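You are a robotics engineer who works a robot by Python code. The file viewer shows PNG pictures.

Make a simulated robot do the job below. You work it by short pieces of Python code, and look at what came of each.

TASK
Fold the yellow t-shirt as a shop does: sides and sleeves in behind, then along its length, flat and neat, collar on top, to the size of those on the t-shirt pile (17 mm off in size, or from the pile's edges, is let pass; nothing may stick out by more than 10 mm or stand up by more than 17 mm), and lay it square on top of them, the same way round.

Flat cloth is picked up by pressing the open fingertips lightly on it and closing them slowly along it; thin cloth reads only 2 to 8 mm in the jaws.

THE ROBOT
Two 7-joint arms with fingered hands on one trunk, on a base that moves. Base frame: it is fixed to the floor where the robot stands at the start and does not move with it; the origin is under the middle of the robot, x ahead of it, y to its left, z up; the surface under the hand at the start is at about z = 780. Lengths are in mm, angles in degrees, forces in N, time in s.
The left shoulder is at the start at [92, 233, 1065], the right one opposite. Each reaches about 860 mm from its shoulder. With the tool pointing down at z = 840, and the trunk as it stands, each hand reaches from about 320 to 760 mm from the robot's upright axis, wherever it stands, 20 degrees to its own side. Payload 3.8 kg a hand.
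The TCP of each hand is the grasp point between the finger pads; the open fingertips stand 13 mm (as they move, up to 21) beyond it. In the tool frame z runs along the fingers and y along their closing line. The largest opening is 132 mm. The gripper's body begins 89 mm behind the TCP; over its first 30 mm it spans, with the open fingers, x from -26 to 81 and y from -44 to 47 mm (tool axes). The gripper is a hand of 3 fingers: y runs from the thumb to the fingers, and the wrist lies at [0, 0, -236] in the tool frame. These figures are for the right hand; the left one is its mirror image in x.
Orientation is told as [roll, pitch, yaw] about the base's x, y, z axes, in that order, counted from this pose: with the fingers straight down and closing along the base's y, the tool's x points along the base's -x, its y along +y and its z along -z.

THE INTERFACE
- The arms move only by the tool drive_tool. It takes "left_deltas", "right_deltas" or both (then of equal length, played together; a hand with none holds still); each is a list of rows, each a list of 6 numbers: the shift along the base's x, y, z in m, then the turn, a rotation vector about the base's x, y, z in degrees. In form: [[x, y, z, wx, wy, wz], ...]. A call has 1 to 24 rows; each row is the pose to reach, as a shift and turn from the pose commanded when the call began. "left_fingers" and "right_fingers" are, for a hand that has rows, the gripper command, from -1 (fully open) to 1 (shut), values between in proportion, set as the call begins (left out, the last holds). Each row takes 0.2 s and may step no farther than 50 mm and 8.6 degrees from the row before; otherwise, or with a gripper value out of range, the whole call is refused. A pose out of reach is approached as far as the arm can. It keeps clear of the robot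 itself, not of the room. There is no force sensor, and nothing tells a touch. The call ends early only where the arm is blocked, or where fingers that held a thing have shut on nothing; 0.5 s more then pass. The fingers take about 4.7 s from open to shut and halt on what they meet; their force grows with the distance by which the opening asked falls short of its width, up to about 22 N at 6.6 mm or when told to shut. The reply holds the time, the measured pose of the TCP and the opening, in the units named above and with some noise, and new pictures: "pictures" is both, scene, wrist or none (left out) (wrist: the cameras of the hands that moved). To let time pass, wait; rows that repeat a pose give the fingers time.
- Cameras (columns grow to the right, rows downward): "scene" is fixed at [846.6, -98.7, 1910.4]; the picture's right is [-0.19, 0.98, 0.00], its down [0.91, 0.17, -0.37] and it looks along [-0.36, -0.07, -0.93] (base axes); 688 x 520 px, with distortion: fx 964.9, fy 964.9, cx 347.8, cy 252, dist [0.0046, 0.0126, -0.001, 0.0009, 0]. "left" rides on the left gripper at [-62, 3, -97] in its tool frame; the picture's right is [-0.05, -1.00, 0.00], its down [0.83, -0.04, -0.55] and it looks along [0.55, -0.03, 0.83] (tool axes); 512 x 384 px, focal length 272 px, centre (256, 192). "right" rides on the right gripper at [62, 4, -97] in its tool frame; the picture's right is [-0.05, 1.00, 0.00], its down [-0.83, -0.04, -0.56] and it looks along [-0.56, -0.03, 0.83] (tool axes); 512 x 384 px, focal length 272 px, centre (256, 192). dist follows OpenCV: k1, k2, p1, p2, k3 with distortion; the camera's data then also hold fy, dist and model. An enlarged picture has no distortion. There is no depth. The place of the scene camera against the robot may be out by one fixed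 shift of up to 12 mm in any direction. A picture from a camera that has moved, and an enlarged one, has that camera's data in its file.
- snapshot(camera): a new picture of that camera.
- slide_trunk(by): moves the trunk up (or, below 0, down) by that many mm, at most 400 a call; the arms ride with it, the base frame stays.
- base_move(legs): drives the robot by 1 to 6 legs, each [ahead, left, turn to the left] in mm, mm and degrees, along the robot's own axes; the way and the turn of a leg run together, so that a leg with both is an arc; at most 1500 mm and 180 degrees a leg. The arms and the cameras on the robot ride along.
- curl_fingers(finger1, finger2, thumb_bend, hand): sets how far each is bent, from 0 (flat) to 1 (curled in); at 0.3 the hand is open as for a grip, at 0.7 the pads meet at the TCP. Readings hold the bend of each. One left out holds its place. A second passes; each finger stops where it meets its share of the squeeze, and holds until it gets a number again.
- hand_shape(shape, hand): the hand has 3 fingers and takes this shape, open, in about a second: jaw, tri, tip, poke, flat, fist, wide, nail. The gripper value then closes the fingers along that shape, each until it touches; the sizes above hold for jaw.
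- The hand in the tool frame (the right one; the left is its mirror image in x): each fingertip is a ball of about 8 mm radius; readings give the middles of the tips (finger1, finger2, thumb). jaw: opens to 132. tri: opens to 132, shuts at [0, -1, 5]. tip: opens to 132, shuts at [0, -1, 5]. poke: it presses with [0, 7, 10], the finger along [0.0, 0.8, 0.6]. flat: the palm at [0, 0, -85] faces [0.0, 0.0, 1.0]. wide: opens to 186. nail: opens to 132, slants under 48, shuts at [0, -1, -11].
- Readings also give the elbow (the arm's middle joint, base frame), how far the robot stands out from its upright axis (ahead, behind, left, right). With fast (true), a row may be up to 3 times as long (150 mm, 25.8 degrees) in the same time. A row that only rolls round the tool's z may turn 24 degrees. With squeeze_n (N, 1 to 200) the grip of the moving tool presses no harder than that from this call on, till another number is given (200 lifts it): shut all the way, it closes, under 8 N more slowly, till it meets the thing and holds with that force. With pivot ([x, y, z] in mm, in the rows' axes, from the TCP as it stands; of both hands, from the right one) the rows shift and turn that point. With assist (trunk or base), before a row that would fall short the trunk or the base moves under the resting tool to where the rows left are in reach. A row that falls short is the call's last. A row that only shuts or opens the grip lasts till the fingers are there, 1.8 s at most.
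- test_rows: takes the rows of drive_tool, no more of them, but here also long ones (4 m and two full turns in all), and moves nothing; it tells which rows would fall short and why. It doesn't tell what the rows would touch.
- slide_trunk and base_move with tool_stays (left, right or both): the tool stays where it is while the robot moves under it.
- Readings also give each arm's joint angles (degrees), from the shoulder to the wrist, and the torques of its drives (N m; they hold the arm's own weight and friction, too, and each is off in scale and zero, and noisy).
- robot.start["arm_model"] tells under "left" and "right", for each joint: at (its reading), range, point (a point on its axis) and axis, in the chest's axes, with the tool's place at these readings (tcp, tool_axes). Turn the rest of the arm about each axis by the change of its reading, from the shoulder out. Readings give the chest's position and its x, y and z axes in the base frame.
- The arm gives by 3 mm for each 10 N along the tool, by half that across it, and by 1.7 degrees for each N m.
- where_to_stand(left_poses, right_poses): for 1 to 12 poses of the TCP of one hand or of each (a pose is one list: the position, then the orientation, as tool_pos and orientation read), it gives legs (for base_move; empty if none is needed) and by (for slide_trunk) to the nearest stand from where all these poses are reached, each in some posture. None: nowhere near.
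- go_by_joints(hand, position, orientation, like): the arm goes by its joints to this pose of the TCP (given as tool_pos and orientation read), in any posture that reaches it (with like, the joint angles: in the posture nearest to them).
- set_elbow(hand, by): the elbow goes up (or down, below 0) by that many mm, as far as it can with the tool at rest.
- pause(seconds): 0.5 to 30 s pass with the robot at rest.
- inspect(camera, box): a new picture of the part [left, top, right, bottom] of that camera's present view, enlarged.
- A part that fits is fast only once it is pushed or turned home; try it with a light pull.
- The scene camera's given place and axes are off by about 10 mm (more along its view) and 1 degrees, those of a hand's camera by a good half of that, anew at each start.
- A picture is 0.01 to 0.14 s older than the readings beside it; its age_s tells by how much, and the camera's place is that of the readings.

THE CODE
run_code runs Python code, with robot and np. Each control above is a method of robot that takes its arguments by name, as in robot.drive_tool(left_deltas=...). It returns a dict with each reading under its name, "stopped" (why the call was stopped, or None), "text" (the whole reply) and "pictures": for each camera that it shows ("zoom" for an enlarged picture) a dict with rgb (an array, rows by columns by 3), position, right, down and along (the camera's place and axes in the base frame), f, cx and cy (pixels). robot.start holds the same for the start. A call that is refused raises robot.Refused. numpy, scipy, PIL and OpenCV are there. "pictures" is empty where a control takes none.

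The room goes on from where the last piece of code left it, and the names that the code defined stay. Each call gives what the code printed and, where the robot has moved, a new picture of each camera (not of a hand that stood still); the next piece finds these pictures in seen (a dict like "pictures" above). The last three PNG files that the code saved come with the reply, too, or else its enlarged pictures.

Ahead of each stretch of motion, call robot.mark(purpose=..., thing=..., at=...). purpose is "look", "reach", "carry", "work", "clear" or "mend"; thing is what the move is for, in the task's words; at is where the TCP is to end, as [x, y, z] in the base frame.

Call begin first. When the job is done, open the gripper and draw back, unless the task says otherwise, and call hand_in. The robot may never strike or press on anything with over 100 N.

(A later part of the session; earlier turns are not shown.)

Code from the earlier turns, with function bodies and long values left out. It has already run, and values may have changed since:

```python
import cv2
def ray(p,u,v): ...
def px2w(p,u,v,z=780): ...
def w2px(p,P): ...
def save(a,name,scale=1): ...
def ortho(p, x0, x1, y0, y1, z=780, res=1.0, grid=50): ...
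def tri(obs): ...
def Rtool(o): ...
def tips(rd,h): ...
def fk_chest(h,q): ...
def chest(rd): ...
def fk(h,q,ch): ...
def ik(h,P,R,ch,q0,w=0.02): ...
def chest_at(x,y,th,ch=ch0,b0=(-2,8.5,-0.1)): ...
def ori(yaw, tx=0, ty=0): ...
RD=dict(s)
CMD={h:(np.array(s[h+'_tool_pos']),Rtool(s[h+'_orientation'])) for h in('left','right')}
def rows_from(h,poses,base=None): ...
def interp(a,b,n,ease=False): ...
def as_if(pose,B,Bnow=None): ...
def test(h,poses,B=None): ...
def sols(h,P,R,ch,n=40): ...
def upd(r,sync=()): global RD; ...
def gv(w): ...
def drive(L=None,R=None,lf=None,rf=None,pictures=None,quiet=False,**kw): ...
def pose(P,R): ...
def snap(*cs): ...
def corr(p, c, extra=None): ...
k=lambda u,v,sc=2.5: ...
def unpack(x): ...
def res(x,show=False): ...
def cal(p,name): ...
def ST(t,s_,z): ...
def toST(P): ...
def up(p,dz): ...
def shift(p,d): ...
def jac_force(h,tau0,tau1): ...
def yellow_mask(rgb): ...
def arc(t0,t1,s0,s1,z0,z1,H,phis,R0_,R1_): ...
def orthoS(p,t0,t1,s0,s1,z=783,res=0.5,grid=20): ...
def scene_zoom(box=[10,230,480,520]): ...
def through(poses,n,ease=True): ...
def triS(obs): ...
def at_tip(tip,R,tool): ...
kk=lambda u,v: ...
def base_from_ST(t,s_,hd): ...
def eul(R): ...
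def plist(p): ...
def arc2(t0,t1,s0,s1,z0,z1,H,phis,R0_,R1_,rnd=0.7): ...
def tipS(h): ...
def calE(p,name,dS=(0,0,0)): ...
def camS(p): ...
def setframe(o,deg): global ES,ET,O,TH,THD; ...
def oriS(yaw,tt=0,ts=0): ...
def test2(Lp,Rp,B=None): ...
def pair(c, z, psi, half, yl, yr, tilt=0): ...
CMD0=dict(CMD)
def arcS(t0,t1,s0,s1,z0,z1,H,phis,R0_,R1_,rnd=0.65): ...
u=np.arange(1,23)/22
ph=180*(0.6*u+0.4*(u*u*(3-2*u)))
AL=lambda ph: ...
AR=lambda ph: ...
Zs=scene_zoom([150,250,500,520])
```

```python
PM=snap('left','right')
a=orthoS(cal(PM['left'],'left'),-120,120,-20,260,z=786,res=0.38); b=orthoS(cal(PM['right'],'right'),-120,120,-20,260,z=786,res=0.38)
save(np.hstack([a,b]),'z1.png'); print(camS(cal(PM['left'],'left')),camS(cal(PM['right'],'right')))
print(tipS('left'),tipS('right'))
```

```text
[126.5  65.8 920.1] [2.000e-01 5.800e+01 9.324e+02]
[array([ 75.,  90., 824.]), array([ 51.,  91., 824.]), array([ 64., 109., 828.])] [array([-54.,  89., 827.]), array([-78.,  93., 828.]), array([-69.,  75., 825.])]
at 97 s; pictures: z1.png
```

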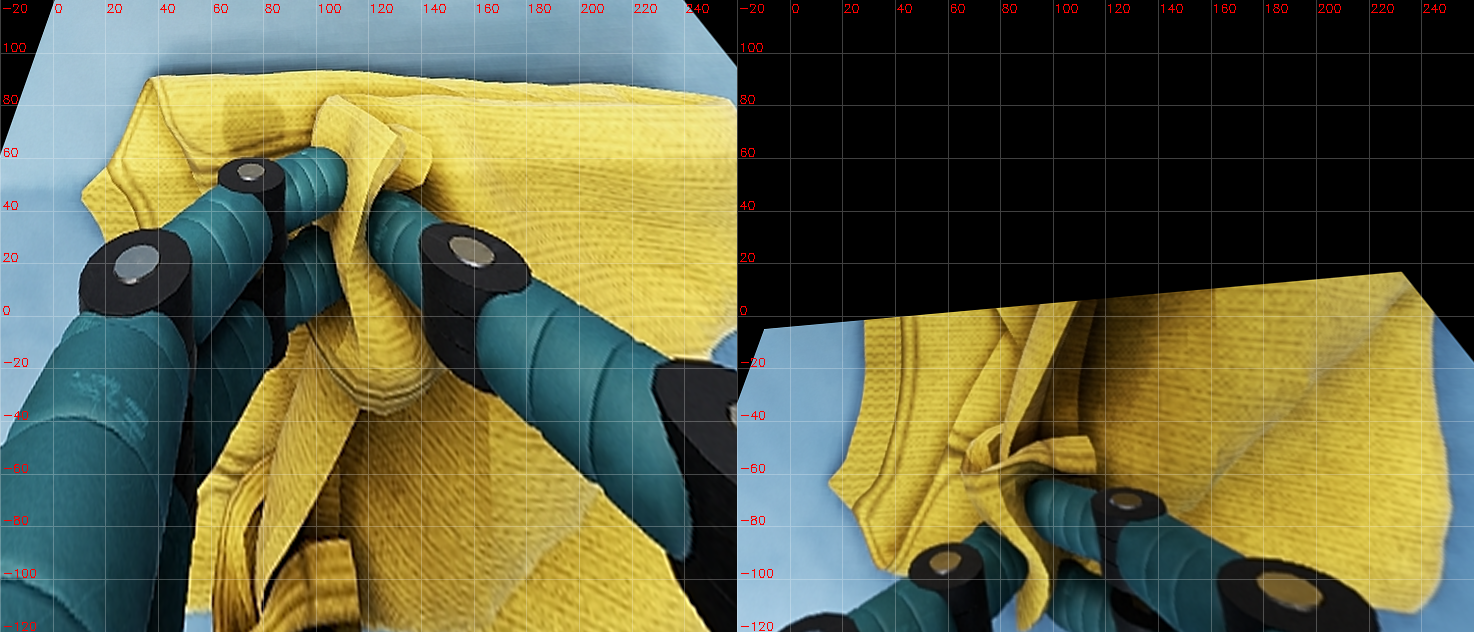

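```python
robot.mark(purpose='work',thing='yellow t-shirt, lay the hem down and let go',at=ST(63,70,822).round().tolist())
eL=pose(ST(63,93,824),oriS(2,0,12)); eR=pose(ST(-66,92,823),oriS(-173,0,12))
r=drive(L=interp(CMD['left'],eL,3),R=interp(CMD['right'],eR,3),quiet=True)
tl=tipS('left')[2]; tr=(tipS('right')[0]+tipS('right')[1])/2; print(tl,tr)
n=9; Lp=[];Rp=[]
for i in range(1,n+1):
    u=i/n; uo=min(1,i/8)
    Lp.append(at_tip(ST(tl[0],tl[1]+2*u,tl[2]-3*u),oriS(2-2*u,0,12-20*u),[0,-12.5-20*uo,4.5]))
    Rp.append(at_tip(ST(tr[0],tr[1]+5*u,tr[2]-3*u),oriS(-173,0,12-20*u),[0,5.3+26*uo,5]))
print(test2(Lp,Rp))
r=drive(L=Lp,R=Rp,lf=gv(48),rf=gv(48))
print(tipS('left'),tipS('right'))
Zs=scene_zoom([200,300,480,520]); save(Zs['rgb'],'z1.png',1.8)
PM=snap('left','right'); save(np.hstack([PM['left']['rgb'],PM['right']['rgb']]),'z2.png',1.5)
```

```text
[ 63. 106. 822.] [-66.   99.  819.5]
every row is in reach
left t 99.9 pos [727.1, -116.3, 829.1] err [0.2 0.3 1.1] ori [7.9, -0.3, -7.9] w 48.6 tips [[-12.3, 32.5, 4.9], [12.6, 31.8, 4.4], [0.1, -33.0, 5.4]] 
   q [93.8, 69.0, -77.3, 103.0, -95.4, 85.1, -28.9] tau [8.47, 8.34, 5.64, 2.04, -0.04, 0.15, 0.01]
right t 99.9 pos [595.2, -96.6, 826.8] err [-0.5 -0.7  1. ] ori [-7.9, 0.9, 179.1] w 48.9 tips [[11.8, 32.5, 5.1], [-12.1, 32.4, 4.5], [0.6, -33.3, 3.9]] 
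   q [134.2, -3.0, -107.5, 67.5, 123.6, -52.7, 163.4] tau [16.89, 10.22, 4.35, -4.64, 0.03, -0.09, -0.01]
[array([ 75.,  43., 829.]), array([ 51.,  44., 829.]), array([ 63., 108., 819.])] [array([-55., 105., 817.]), array([-78., 107., 818.]), array([-74.,  41., 828.])]
at 100 s; pictures: scene, right, left, z1.png, z2.png
```

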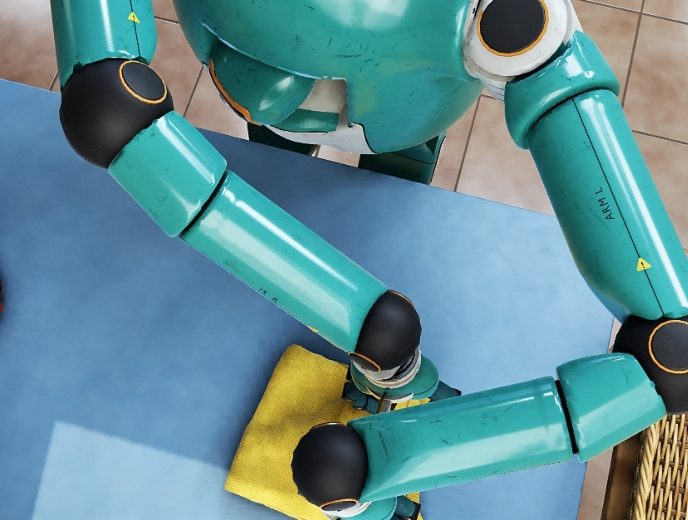

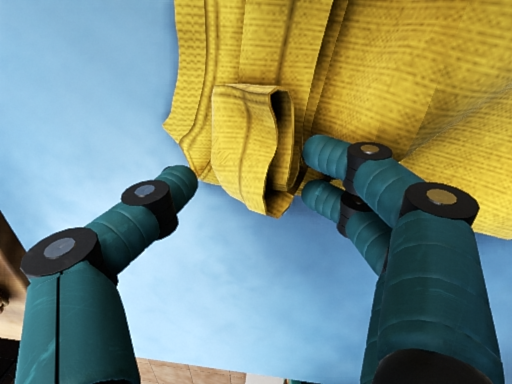

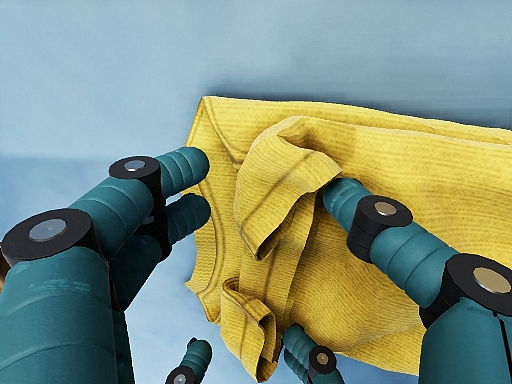

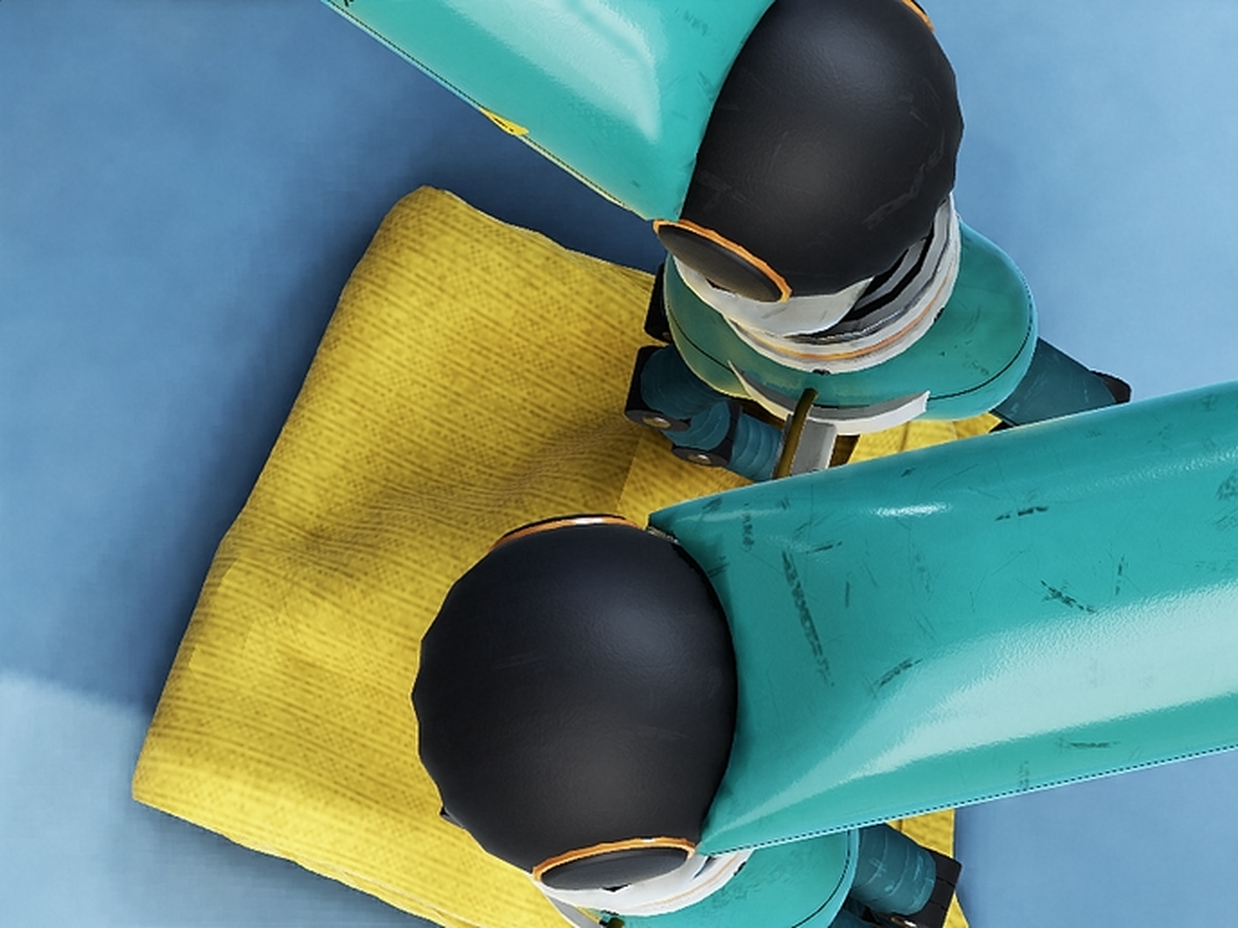

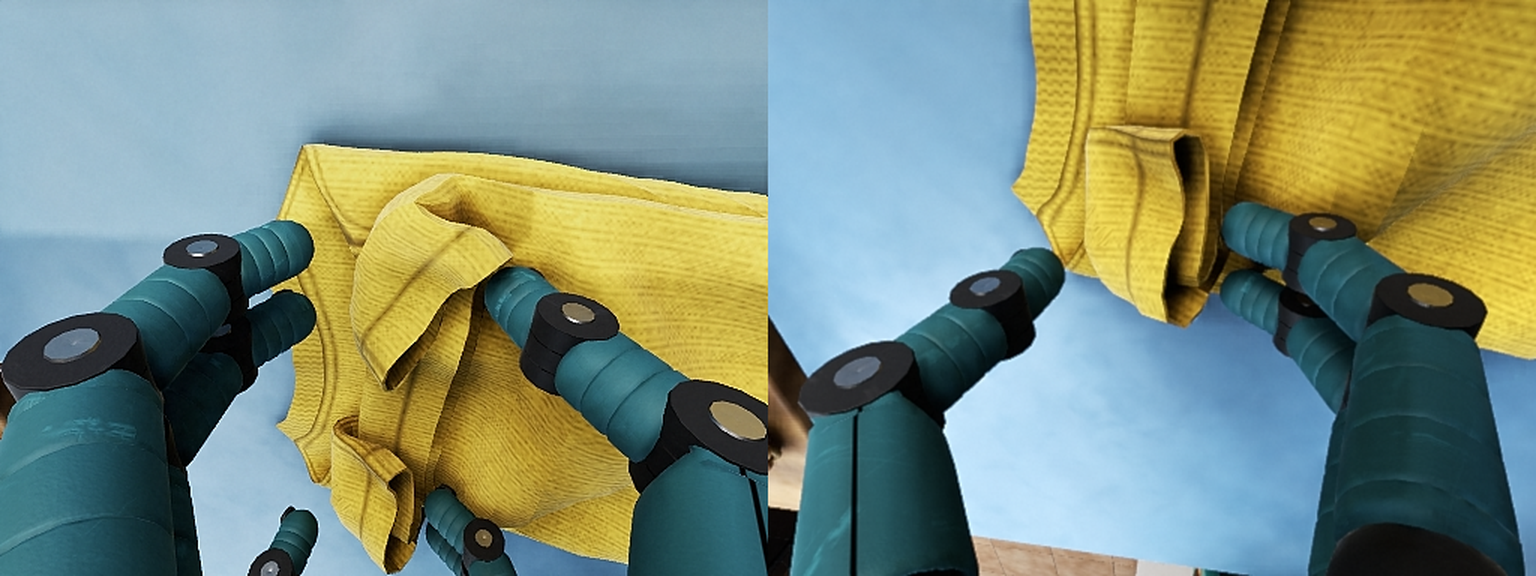

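```python
TL=[0.1,-33,5.4]; TR=[0,32.5,4.8]; RkL=oriS(0,0,-9); RkR=oriS(-173,0,-9)
robot.mark(purpose='work',thing='yellow t-shirt, stroke the hem flat',at=ST(63,5,815).round().tolist())
Lp=through([CMD['left'],at_tip(ST(63,104,811),RkL,TL),at_tip(ST(63,70,809),RkL,TL),at_tip(ST(63,42,806),RkL,TL)],10)
Rp=through([CMD['right'],at_tip(ST(-66,102,809),RkR,TR),at_tip(ST(-66,70,807),RkR,TR),at_tip(ST(-66,42,804),RkR,TR)],10)
print(test2(Lp,Rp))
r=drive(L=Lp,R=Rp)
print(tipS('left'),tipS('right'))
Zs=scene_zoom([200,300,480,520]); save(Zs['rgb'],'z1.png',1.8)
PM=snap('left','right'); save(np.hstack([PM['left']['rgb'],PM['right']['rgb']]),'z2.png',1.5)
```

```text
every row is in reach
left t 102.3 pos [736.6, -51.1, 817.5] err [ 0.5 -0.   1. ] ori [8.8, 0.1, -7.9] w 48.6 tips [[-12.3, 32.5, 4.9], [12.6, 31.8, 4.4], [0.1, -33.0, 5.4]] 
   q [91.2, 76.4, -79.1, 102.5, -95.5, 81.4, -36.7] tau [7.86, 8.41, 5.61, 1.97, -0.13, 0.12, -0.01]
right t 102.3 pos [604.3, -34.1, 814.7] err [ 0.1 -0.7  0.9] ori [-8.8, 1.1, 179.0] w 48.9 tips [[11.8, 32.5, 5.1], [-12.1, 32.4, 4.5], [0.6, -33.3, 3.9]] 
   q [129.3, -16.7, -104.3, 43.7, 123.9, -60.5, 156.8] tau [16.26, 9.15, 3.54, -4.6, 0.07, 0.15, 0.07]
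[array([ 76., -23., 818.]), array([ 51., -22., 818.]), array([ 63.,  42., 807.])] [array([-54.,  41., 805.]), array([-78.,  44., 805.]), array([-73., -22., 816.])]
at 103 s; pictures: scene, right, left, z1.png, z2.png
```

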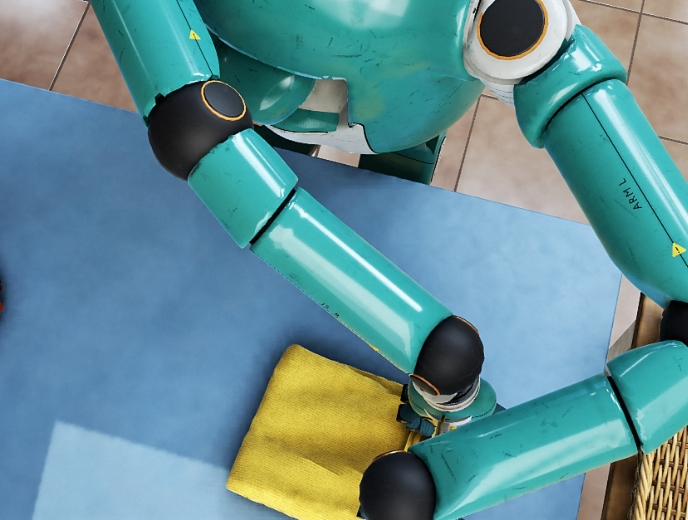

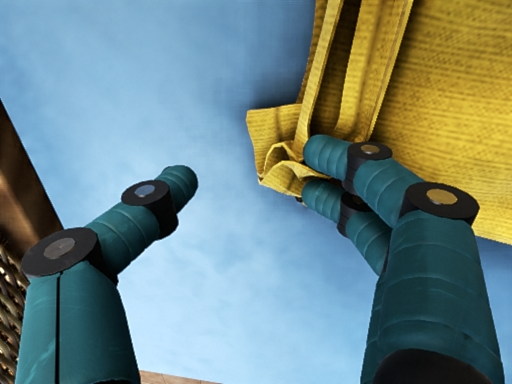

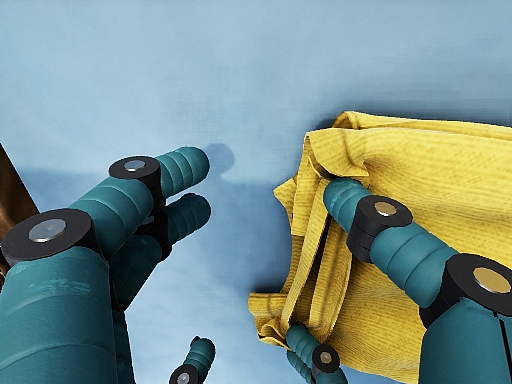

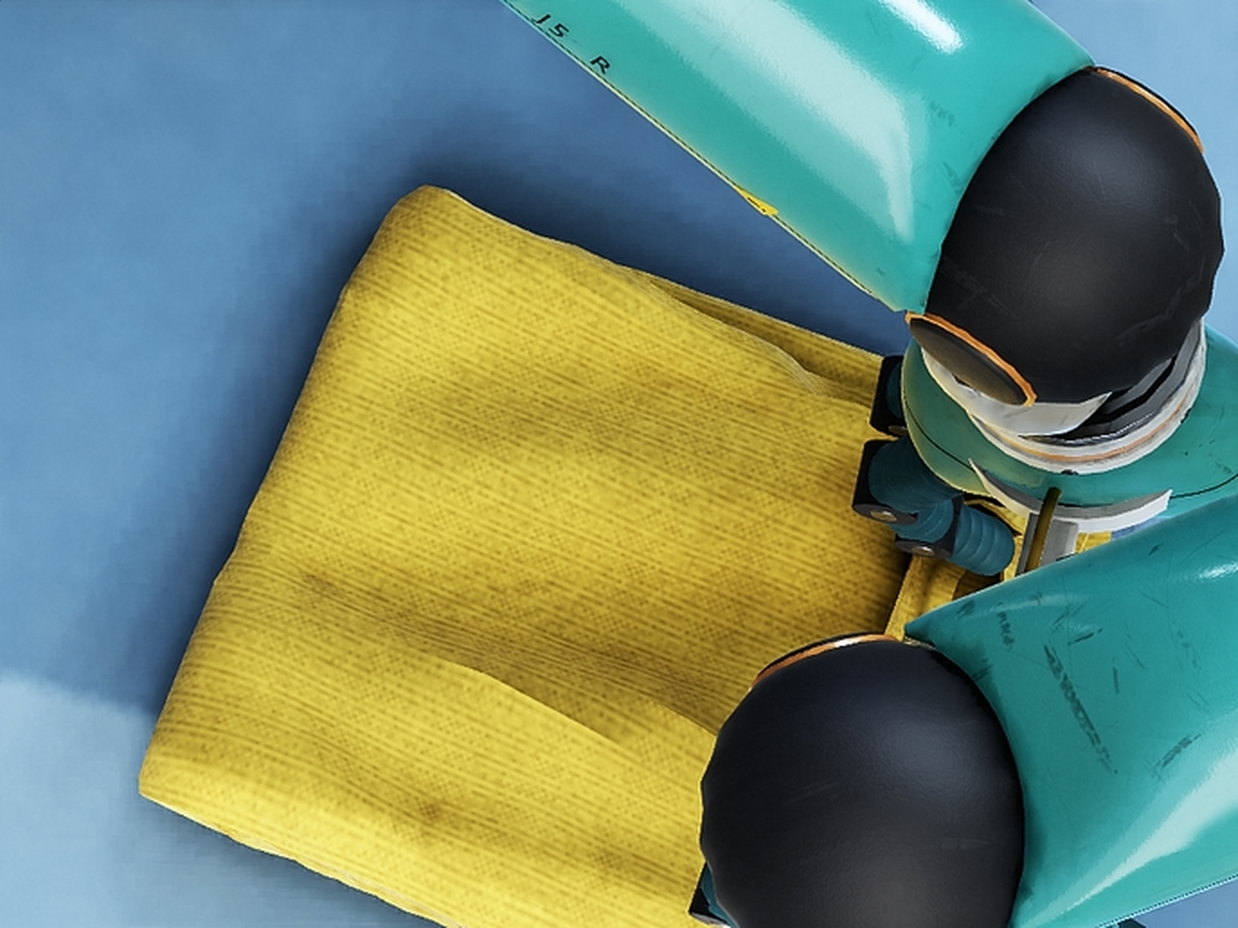

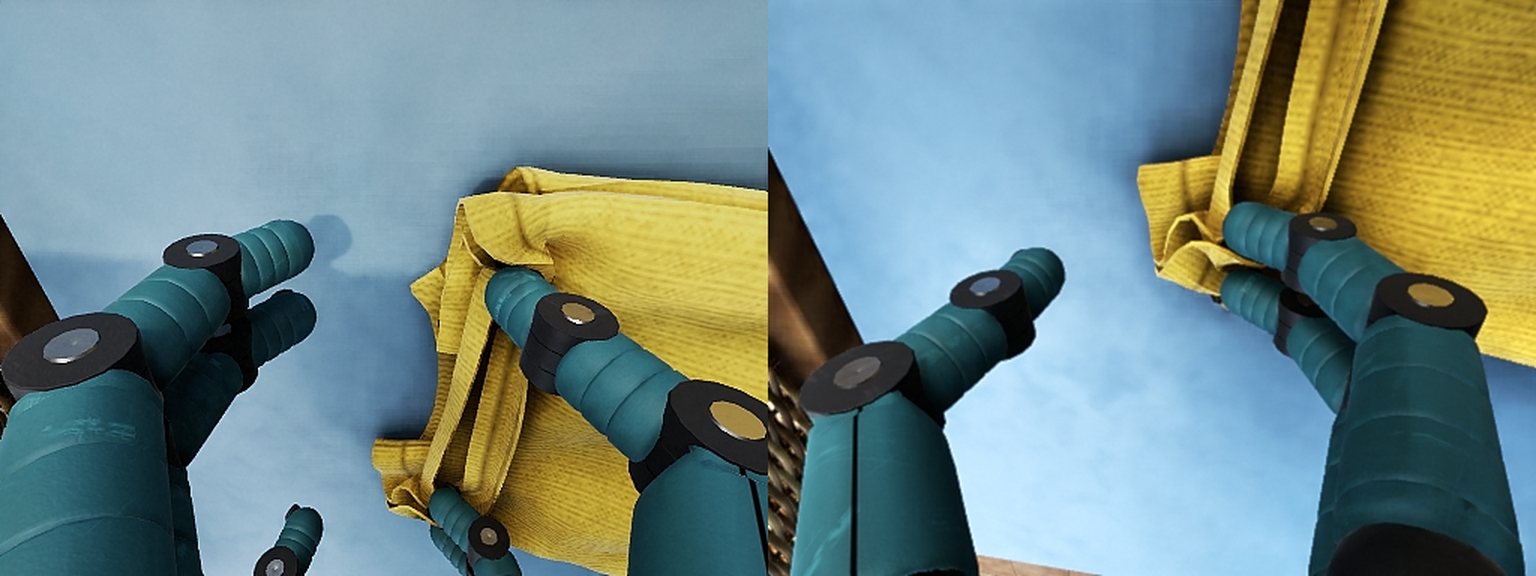

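```python
zl=robot.inspect(camera='left',box=[220,95,420,365])['pictures']['zoom']; zr=robot.inspect(camera='right',box=[220,0,450,230])['pictures']['zoom']
save(zl['rgb'],'z1.png',2.4); save(zr['rgb'],'z2.png',2.4)
a=orthoS(cal(PM['left'],'left'),-110,110,-10,130,z=805,res=0.25); b=orthoS(cal(PM['right'],'right'),-110,110,-10,130,z=805,res=0.25)
save(np.hstack([a,b]),'z3.png'); print(camS(cal(PM['left'],'left')),camS(cal(PM['right'],'right')))
```

```text
[128.1  17.  910.3] [ -3.3  22.3 918.7]
at 106 s; pictures: z1.png, z2.png, z3.png
```

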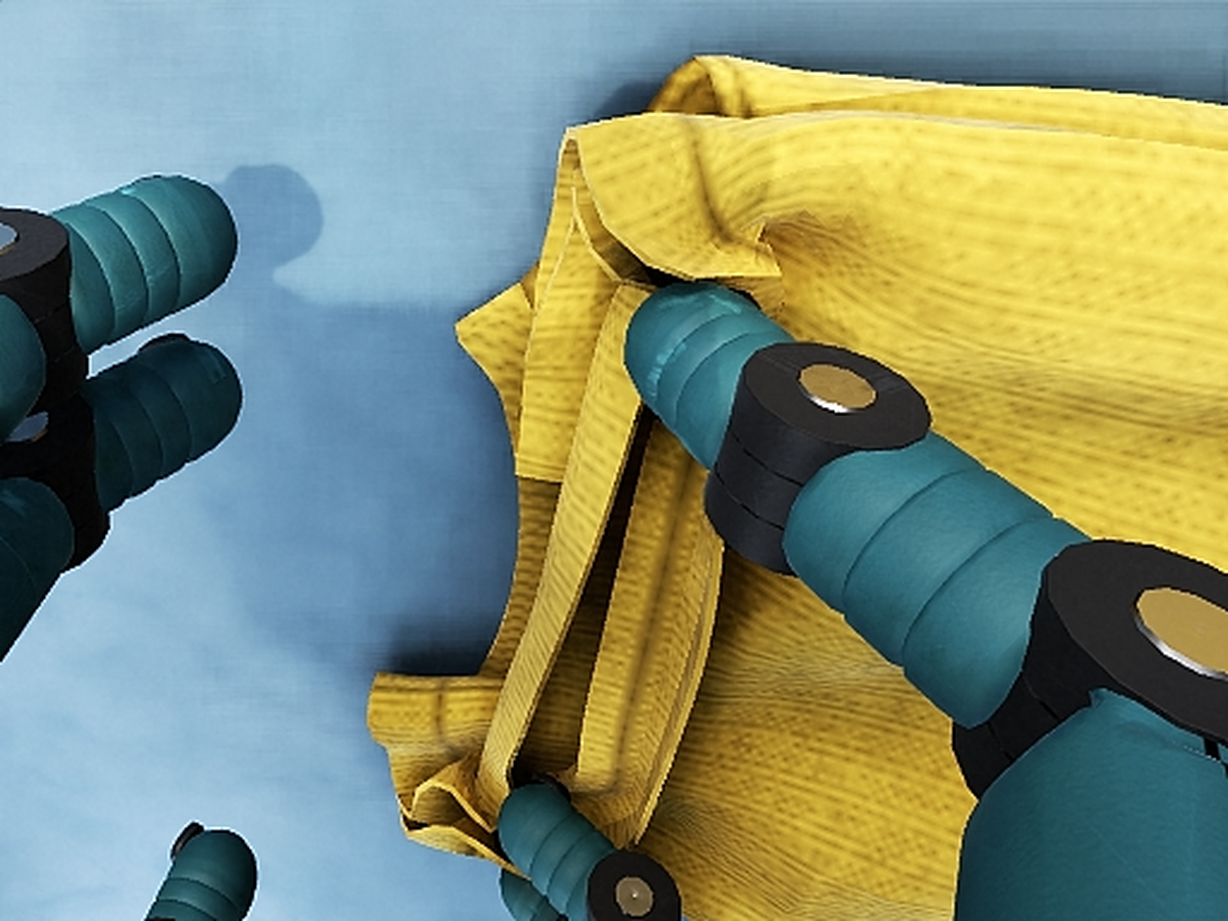

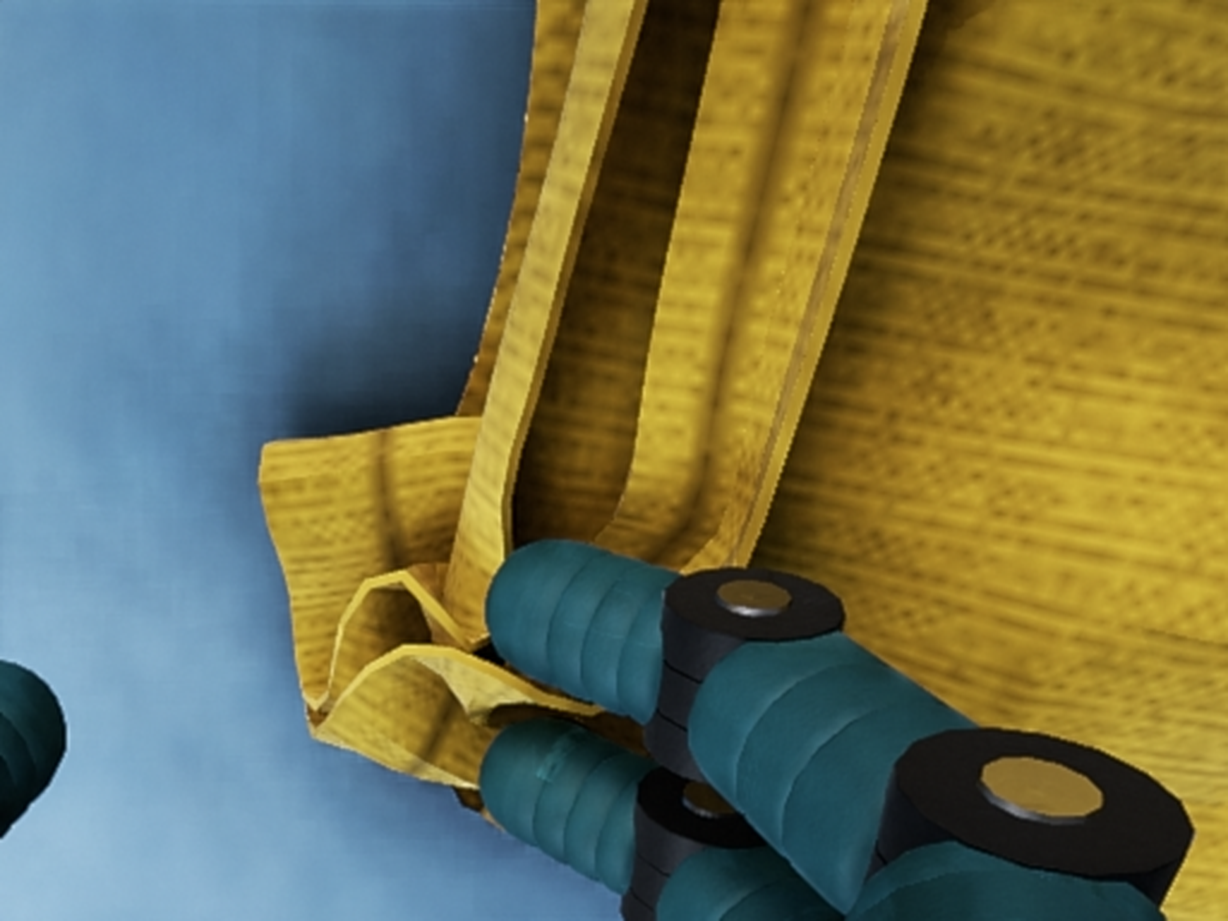

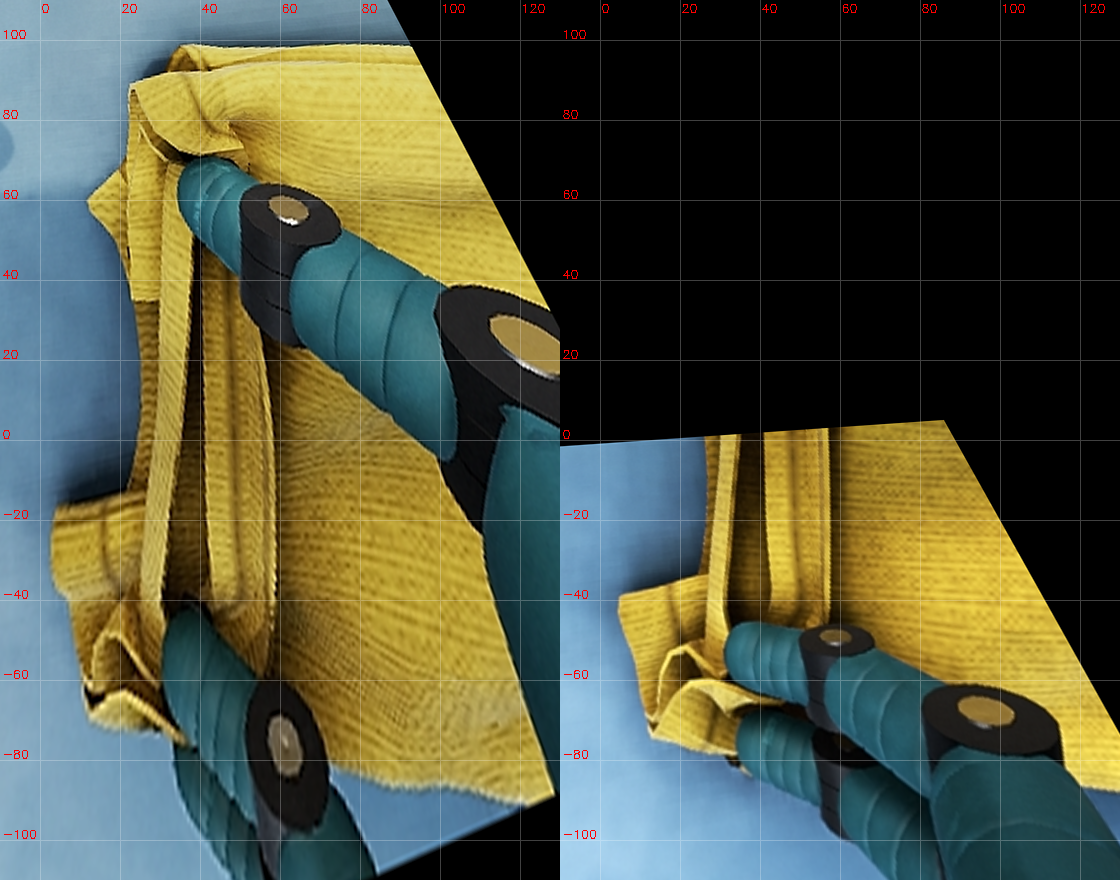

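```python
RkL=oriS(0,0,-12); RkR=oriS(-173,0,-12)
robot.mark(purpose='mend',thing='yellow t-shirt, unroll the hem',at=at_tip(ST(5,85,815),RkL,TL)[0].round().tolist())
Lp=through([CMD['left'],at_tip(ST(62,42,832),RkL,TL),at_tip(ST(40,70,845),RkL,TL),at_tip(ST(8,88,836),RkL,TL)],11)
Rp=through([CMD['right'],at_tip(ST(-66,44,832),RkR,TR),at_tip(ST(-68,130,848),RkR,TR),at_tip(ST(-68,195,836),RkR,TR)],11)
print(test2(Lp,Rp))
```

```text
every row is in reach
at 106 s; pictures: scene
```

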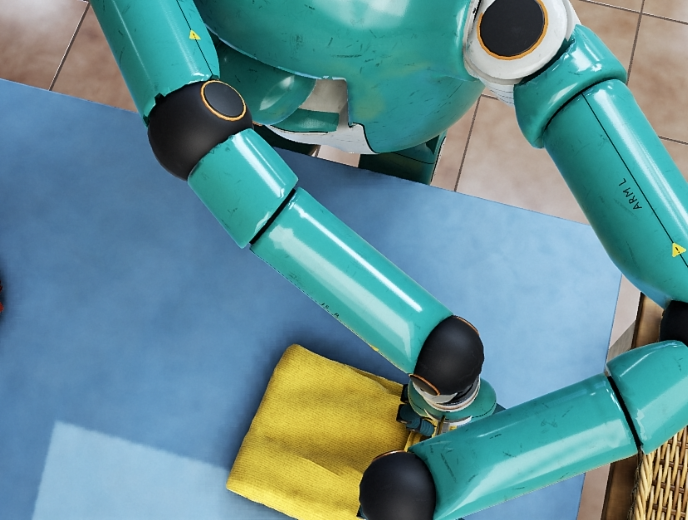

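```python
Lp=through([CMD['left'],at_tip(ST(63,42,832),RkL,TL),at_tip(ST(58,60,843),RkL,TL)],6)
Lp+=through([Lp[-1],at_tip(ST(8,86,838),RkL,TL)],5)
Rp=through([CMD['right'],at_tip(ST(-66,44,832),RkR,TR),at_tip(ST(-68,130,848),RkR,TR),at_tip(ST(-68,195,838),RkR,TR)],9)
r=drive(L=Lp,R=Rp)
PN=snap('left','right'); save(PN['left']['rgb'],'left.png',2.4); save(PN['right']['rgb'],'right.png',2.0)
print(tipS('left'),tipS('right'))
```

```text
left t 111.0 pos [675.3, -87.6, 850.9] err [-0.2  0.1  0.8] ori [12.1, -0.3, -7.8] w 48.6 tips [[-12.3, 32.5, 4.9], [12.6, 31.8, 4.4], [0.1, -33.0, 5.4]] 
   q [94.9, 75.7, -77.7, 116.9, -95.4, 89.3, -21.3] tau [6.75, 8.09, 5.17, 1.74, -0.07, 0.15, -0.08]
right t 111.0 pos [580.8, -185.4, 850.2] err [-0.3 -0.2  0.8] ori [-11.9, 1.5, 179.0] w 48.9 tips [[11.8, 32.5, 5.1], [-12.1, 32.4, 4.5], [0.6, -33.3, 3.9]] 
   q [137.8, 15.9, -110.9, 94.1, 118.0, -41.0, 168.8] tau [18.1, 8.69, 4.79, -4.35, 0.08, 0.04, -0.01]
[array([ 20.,  22., 853.]), array([ -5.,  23., 853.]), array([  8.,  86., 839.])] [array([-57., 194., 839.]), array([-80., 197., 839.]), array([-76., 131., 853.])]
at 111 s; pictures: scene, right, left, left.png, right.png
```

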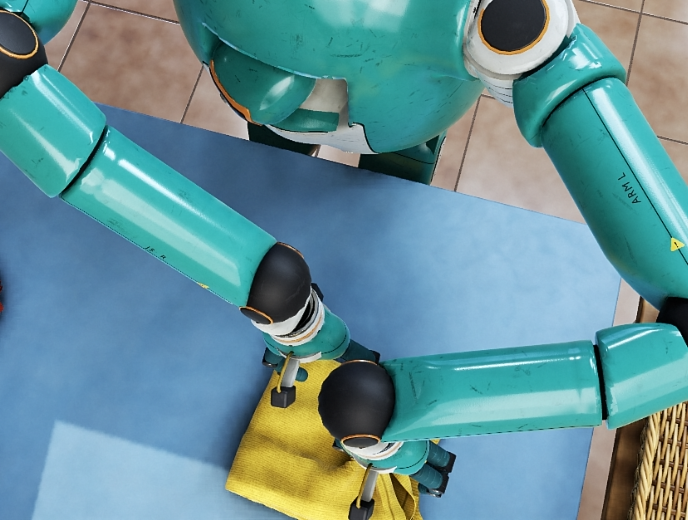

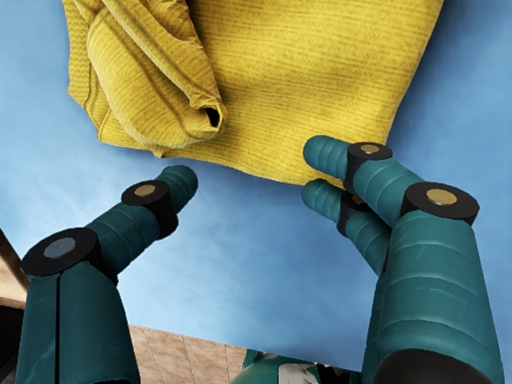

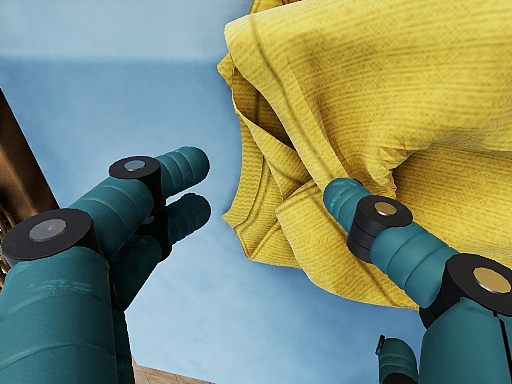

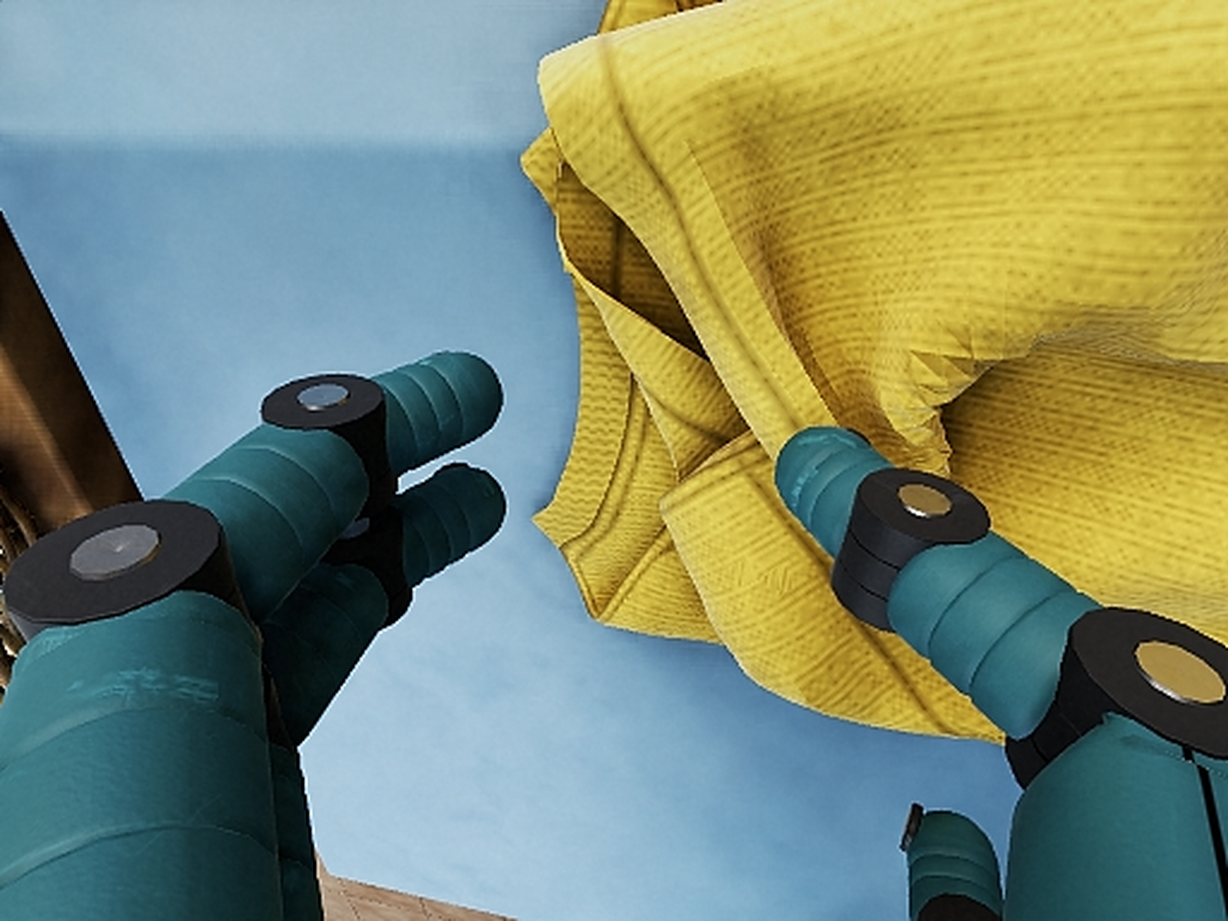

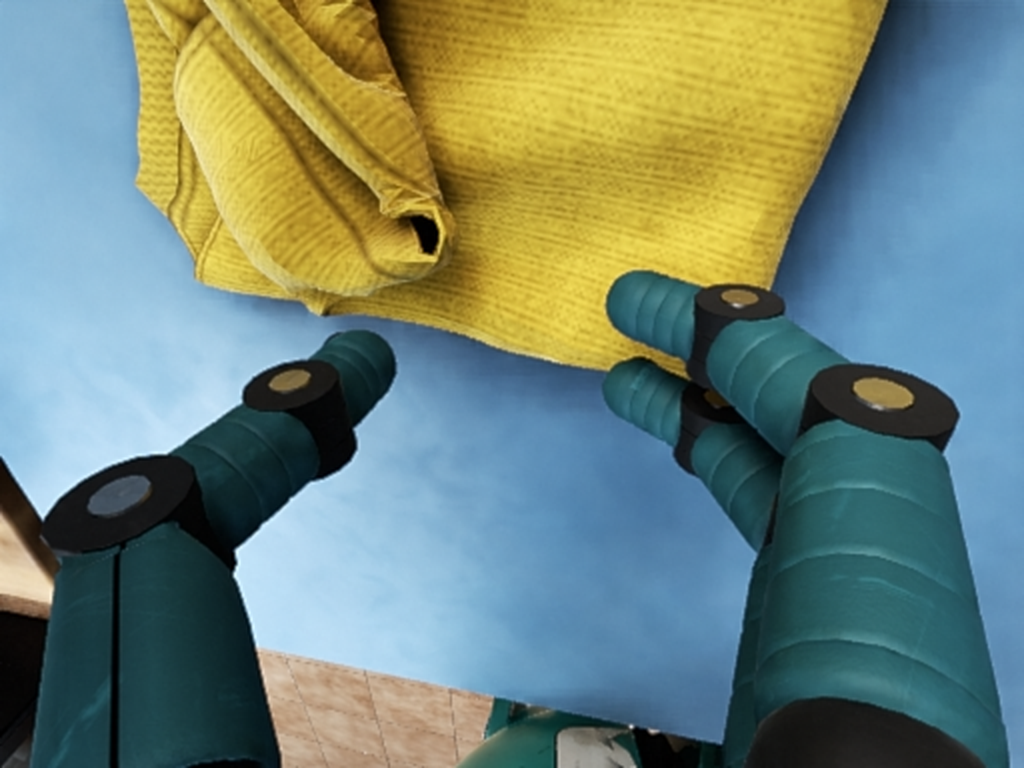

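```python
RkL=oriS(0,0,-7); RkR=oriS(-170,0,-20)
robot.mark(purpose='mend',thing='yellow t-shirt, slide the top half back',at=at_tip(ST(-62,205,797),RkR,TR)[0].round().tolist())
aL=at_tip(ST(-38,29,791.5),RkL,TL); aR=at_tip(ST(-64,182,797),RkR,TR)
Lp=through([CMD['left'],at_tip(ST(-15,45,848),RkL,TL),at_tip(ST(-38,24,825),RkL,TL),up(aL,8)],8)+interp(up(aL,8),aL,3)
Rp=through([CMD['right'],up(aR,25),up(aR,8)],8)+interp(up(aR,8),aR,3)
print(test2(Lp,Rp))
```

```text
every row is in reach
at 111 s; pictures: scene
```

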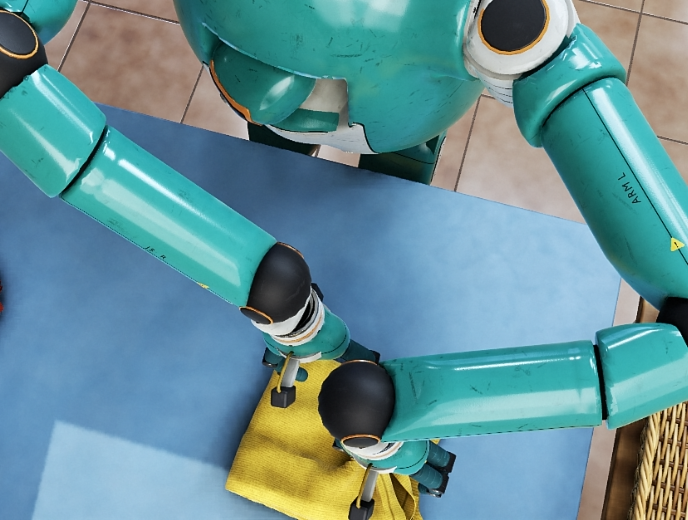

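```python
TRc=[0,15.5,5]; RkR=oriS(-170,0,-12)
aR=at_tip(ST(-64,186,797),RkR,TRc)
Rp=through([CMD['right'],up(aR,38),up(aR,8)],8)+interp(up(aR,8),aR,3)
print(test2(Lp,Rp))
r=drive(L=Lp,R=Rp,rf=gv(15))
print(tipS('left'),tipS('right'))
```

```text
every row is in reach
left t 113.5 pos [638.2, -24.1, 801.2] err [ 0.3 -0.1  0.3] ori [7.3, -0.1, -7.8] w 48.6 tips [[-12.3, 32.5, 4.9], [12.6, 31.8, 4.4], [0.1, -33.0, 5.4]] 
   q [85.9, 88.9, -81.1, 125.0, -99.9, 75.0, -26.0] tau [5.1, 8.68, 5.0, 2.71, -0.05, 0.16, -0.04]
right t 113.5 pos [584.9, -193.4, 805.6] err [-0.4  0.1  0.5] ori [-11.5, 2.1, -178.3] w 15.1 tips [[12.0, 15.6, 5.4], [-12.3, 15.3, 5.5], [-0.5, -16.0, 3.9]] 
   q [134.2, 13.5, -114.5, 92.5, 114.7, -37.4, 166.8] tau [17.8, 8.47, 4.42, -3.44, 0.02, 0.08, -0.02]
[array([-25., -36., 800.]), array([-50., -35., 801.]), array([-38.,  29., 792.])] [array([-53., 184., 798.]), array([-77., 188., 797.]), array([-70., 156., 805.])]
at 114 s; pictures: scene, right, left
```

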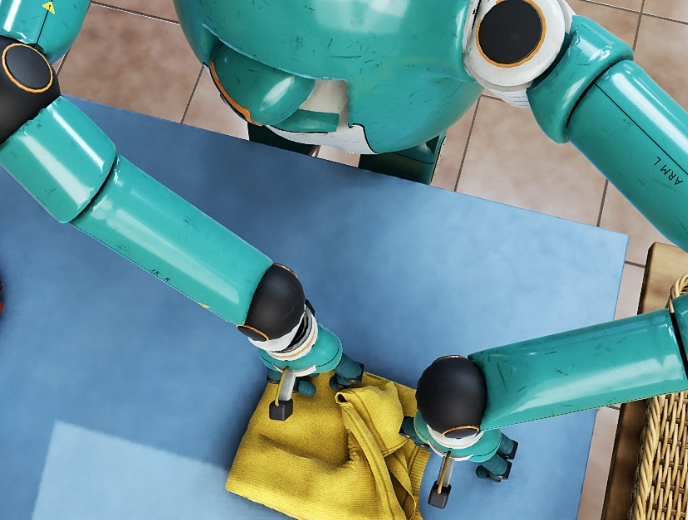

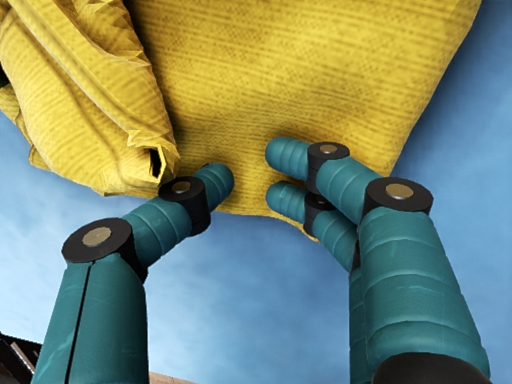

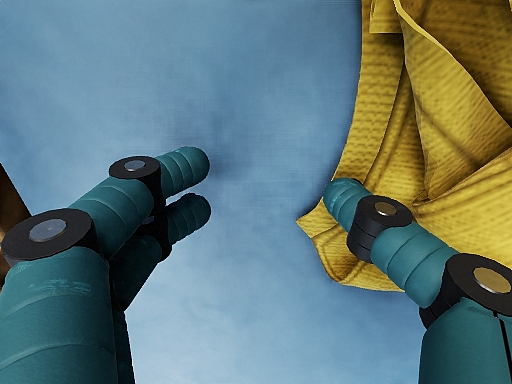

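```python
aL=at_tip(ST(-38,32,788.3),RkL,TL); aR=at_tip(ST(-64,186,794.3),RkR,TRc)
r=drive(L=interp(CMD['left'],aL,2),R=interp(CMD['right'],aR,2))
eL_=RD['left_tool_pos'][2]-aL[0][2]; eR_=RD['right_tool_pos'][2]-aR[0][2]
if eL_>1.0:
    bR=at_tip(ST(-64,206,794.3),RkR,TRc)
    r=drive(R=interp(aR,bR,5,True))
    Zs=scene_zoom([200,300,480,520]); save(orthoS(Zs,-120,120,-30,300,res=0.3,z=795),'o_scene.png')
```

```text
left t 114.4 pos [637.8, -27.3, 799.6] err [ 0.3 -0.4  1.9] ori [7.2, -0.1, -7.9] w 47.6 tips [[-12.3, 32.5, 4.9], [12.6, 31.8, 4.4], [-0.3, -31.8, 4.5]] 
   q [85.8, 88.4, -81.1, 125.0, -100.2, 75.0, -25.5] tau [4.66, 8.52, 4.33, 2.4, -0.03, -0.02, -0.1]
right t 114.4 pos [584.6, -193.3, 803.2] err [-0.7  0.2  0.8] ori [-11.5, 2.1, -178.3] w 15.6 tips [[12.0, 15.6, 5.4], [-12.3, 15.3, 5.5], [-0.5, -16.0, 3.9]] 
   q [134.0, 13.3, -114.7, 92.4, 114.5, -37.2, 166.9] tau [16.78, 7.77, 3.84, -3.03, 0.07, 0.02, -0.01]
right t 115.9 pos [582.3, -213.3, 803.6] err [-0.2  0.   1.2] ori [-11.5, 2.1, -178.2] w 16.1 tips [[12.8, 16.0, 5.4], [-12.3, 15.3, 5.5], [-0.5, -16.0, 3.9]] 
   q [134.3, 16.2, -115.9, 96.0, 113.0, -35.8, 167.4] tau [16.58, 7.82, 3.69, -2.94, 0.05, -0.49, -0.07]
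at 116 s; pictures: scene, right, left, o_scene.png
```

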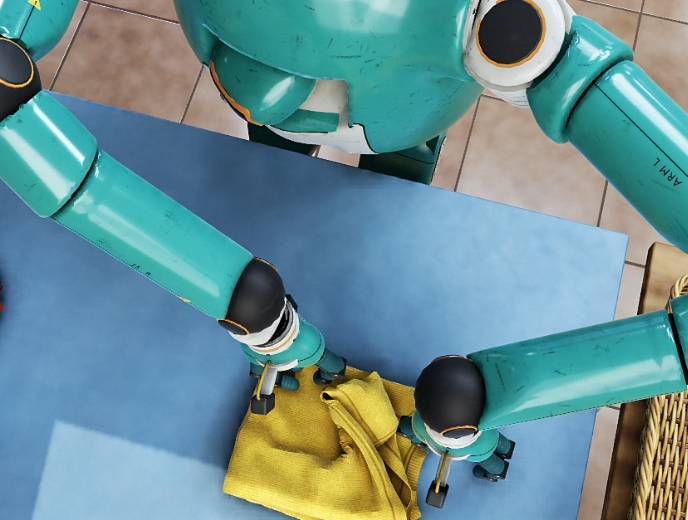

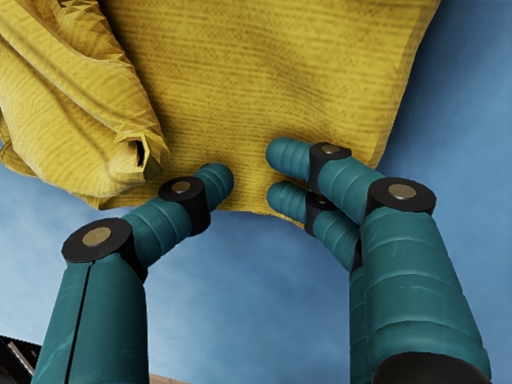

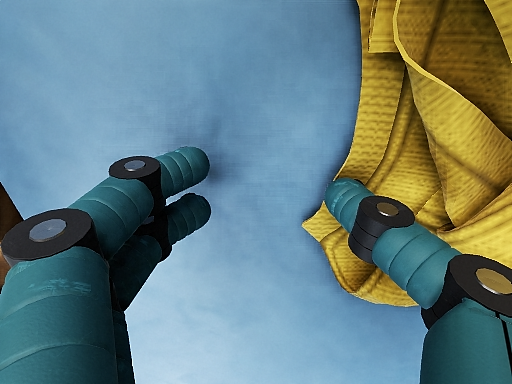

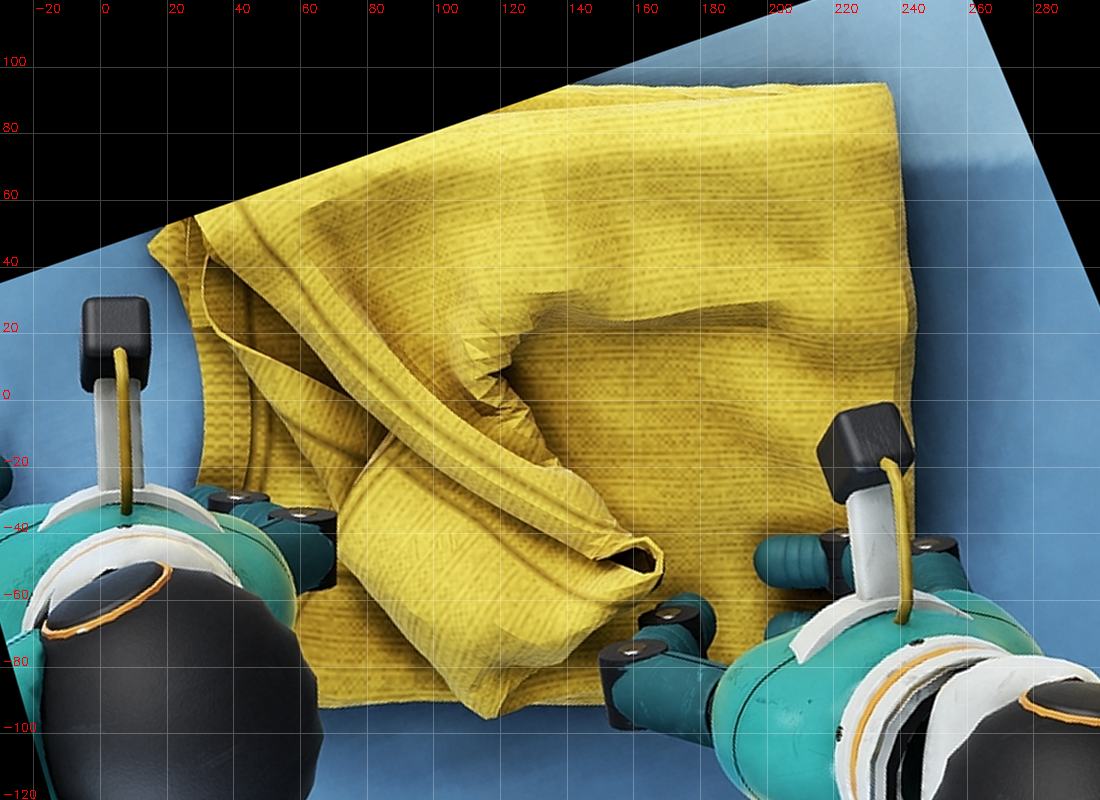

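```python
PO=snap('left','right'); Rc=cal(PO['right'],'right')
zs=cal(robot.inspect(camera='scene',box=[300,350,420,480])['pictures']['zoom'],'scene'); zr=cal(robot.inspect(camera='right',box=[0,0,240,230])['pictures']['zoom'],'right')
save(np.hstack([cv2.resize(zs['rgb'],(688,520)),cv2.resize(zr['rgb'],(693,520))]),'z1.png',1.15)
hole=w2px(Zs,ST(-48,161,795))[0][0]
print(triS([(Zs,*hole),(Rc,140,156)]))
print(triS([(Zs,*w2px(Zs,ST(-95,118,795))[0][0]),(Rc,98,209)]))
print(triS([(Zs,*w2px(Zs,ST(-47,169,795))[0][0]),(Rc,148,155)]))
```

```text
(array([-41.2, 158.2, 836.1]), [[-0.6, -4.5], [-2.8, -6.6]])
(array([-90.9, 117.6, 814.2]), [[-0.6, -1.9], [-1.1, -1.8]])
(array([-38.1, 164.9, 841.7]), [[-0.3, -2.3], [-1.5, -3.6]])
at 116 s; pictures: z1.png
```

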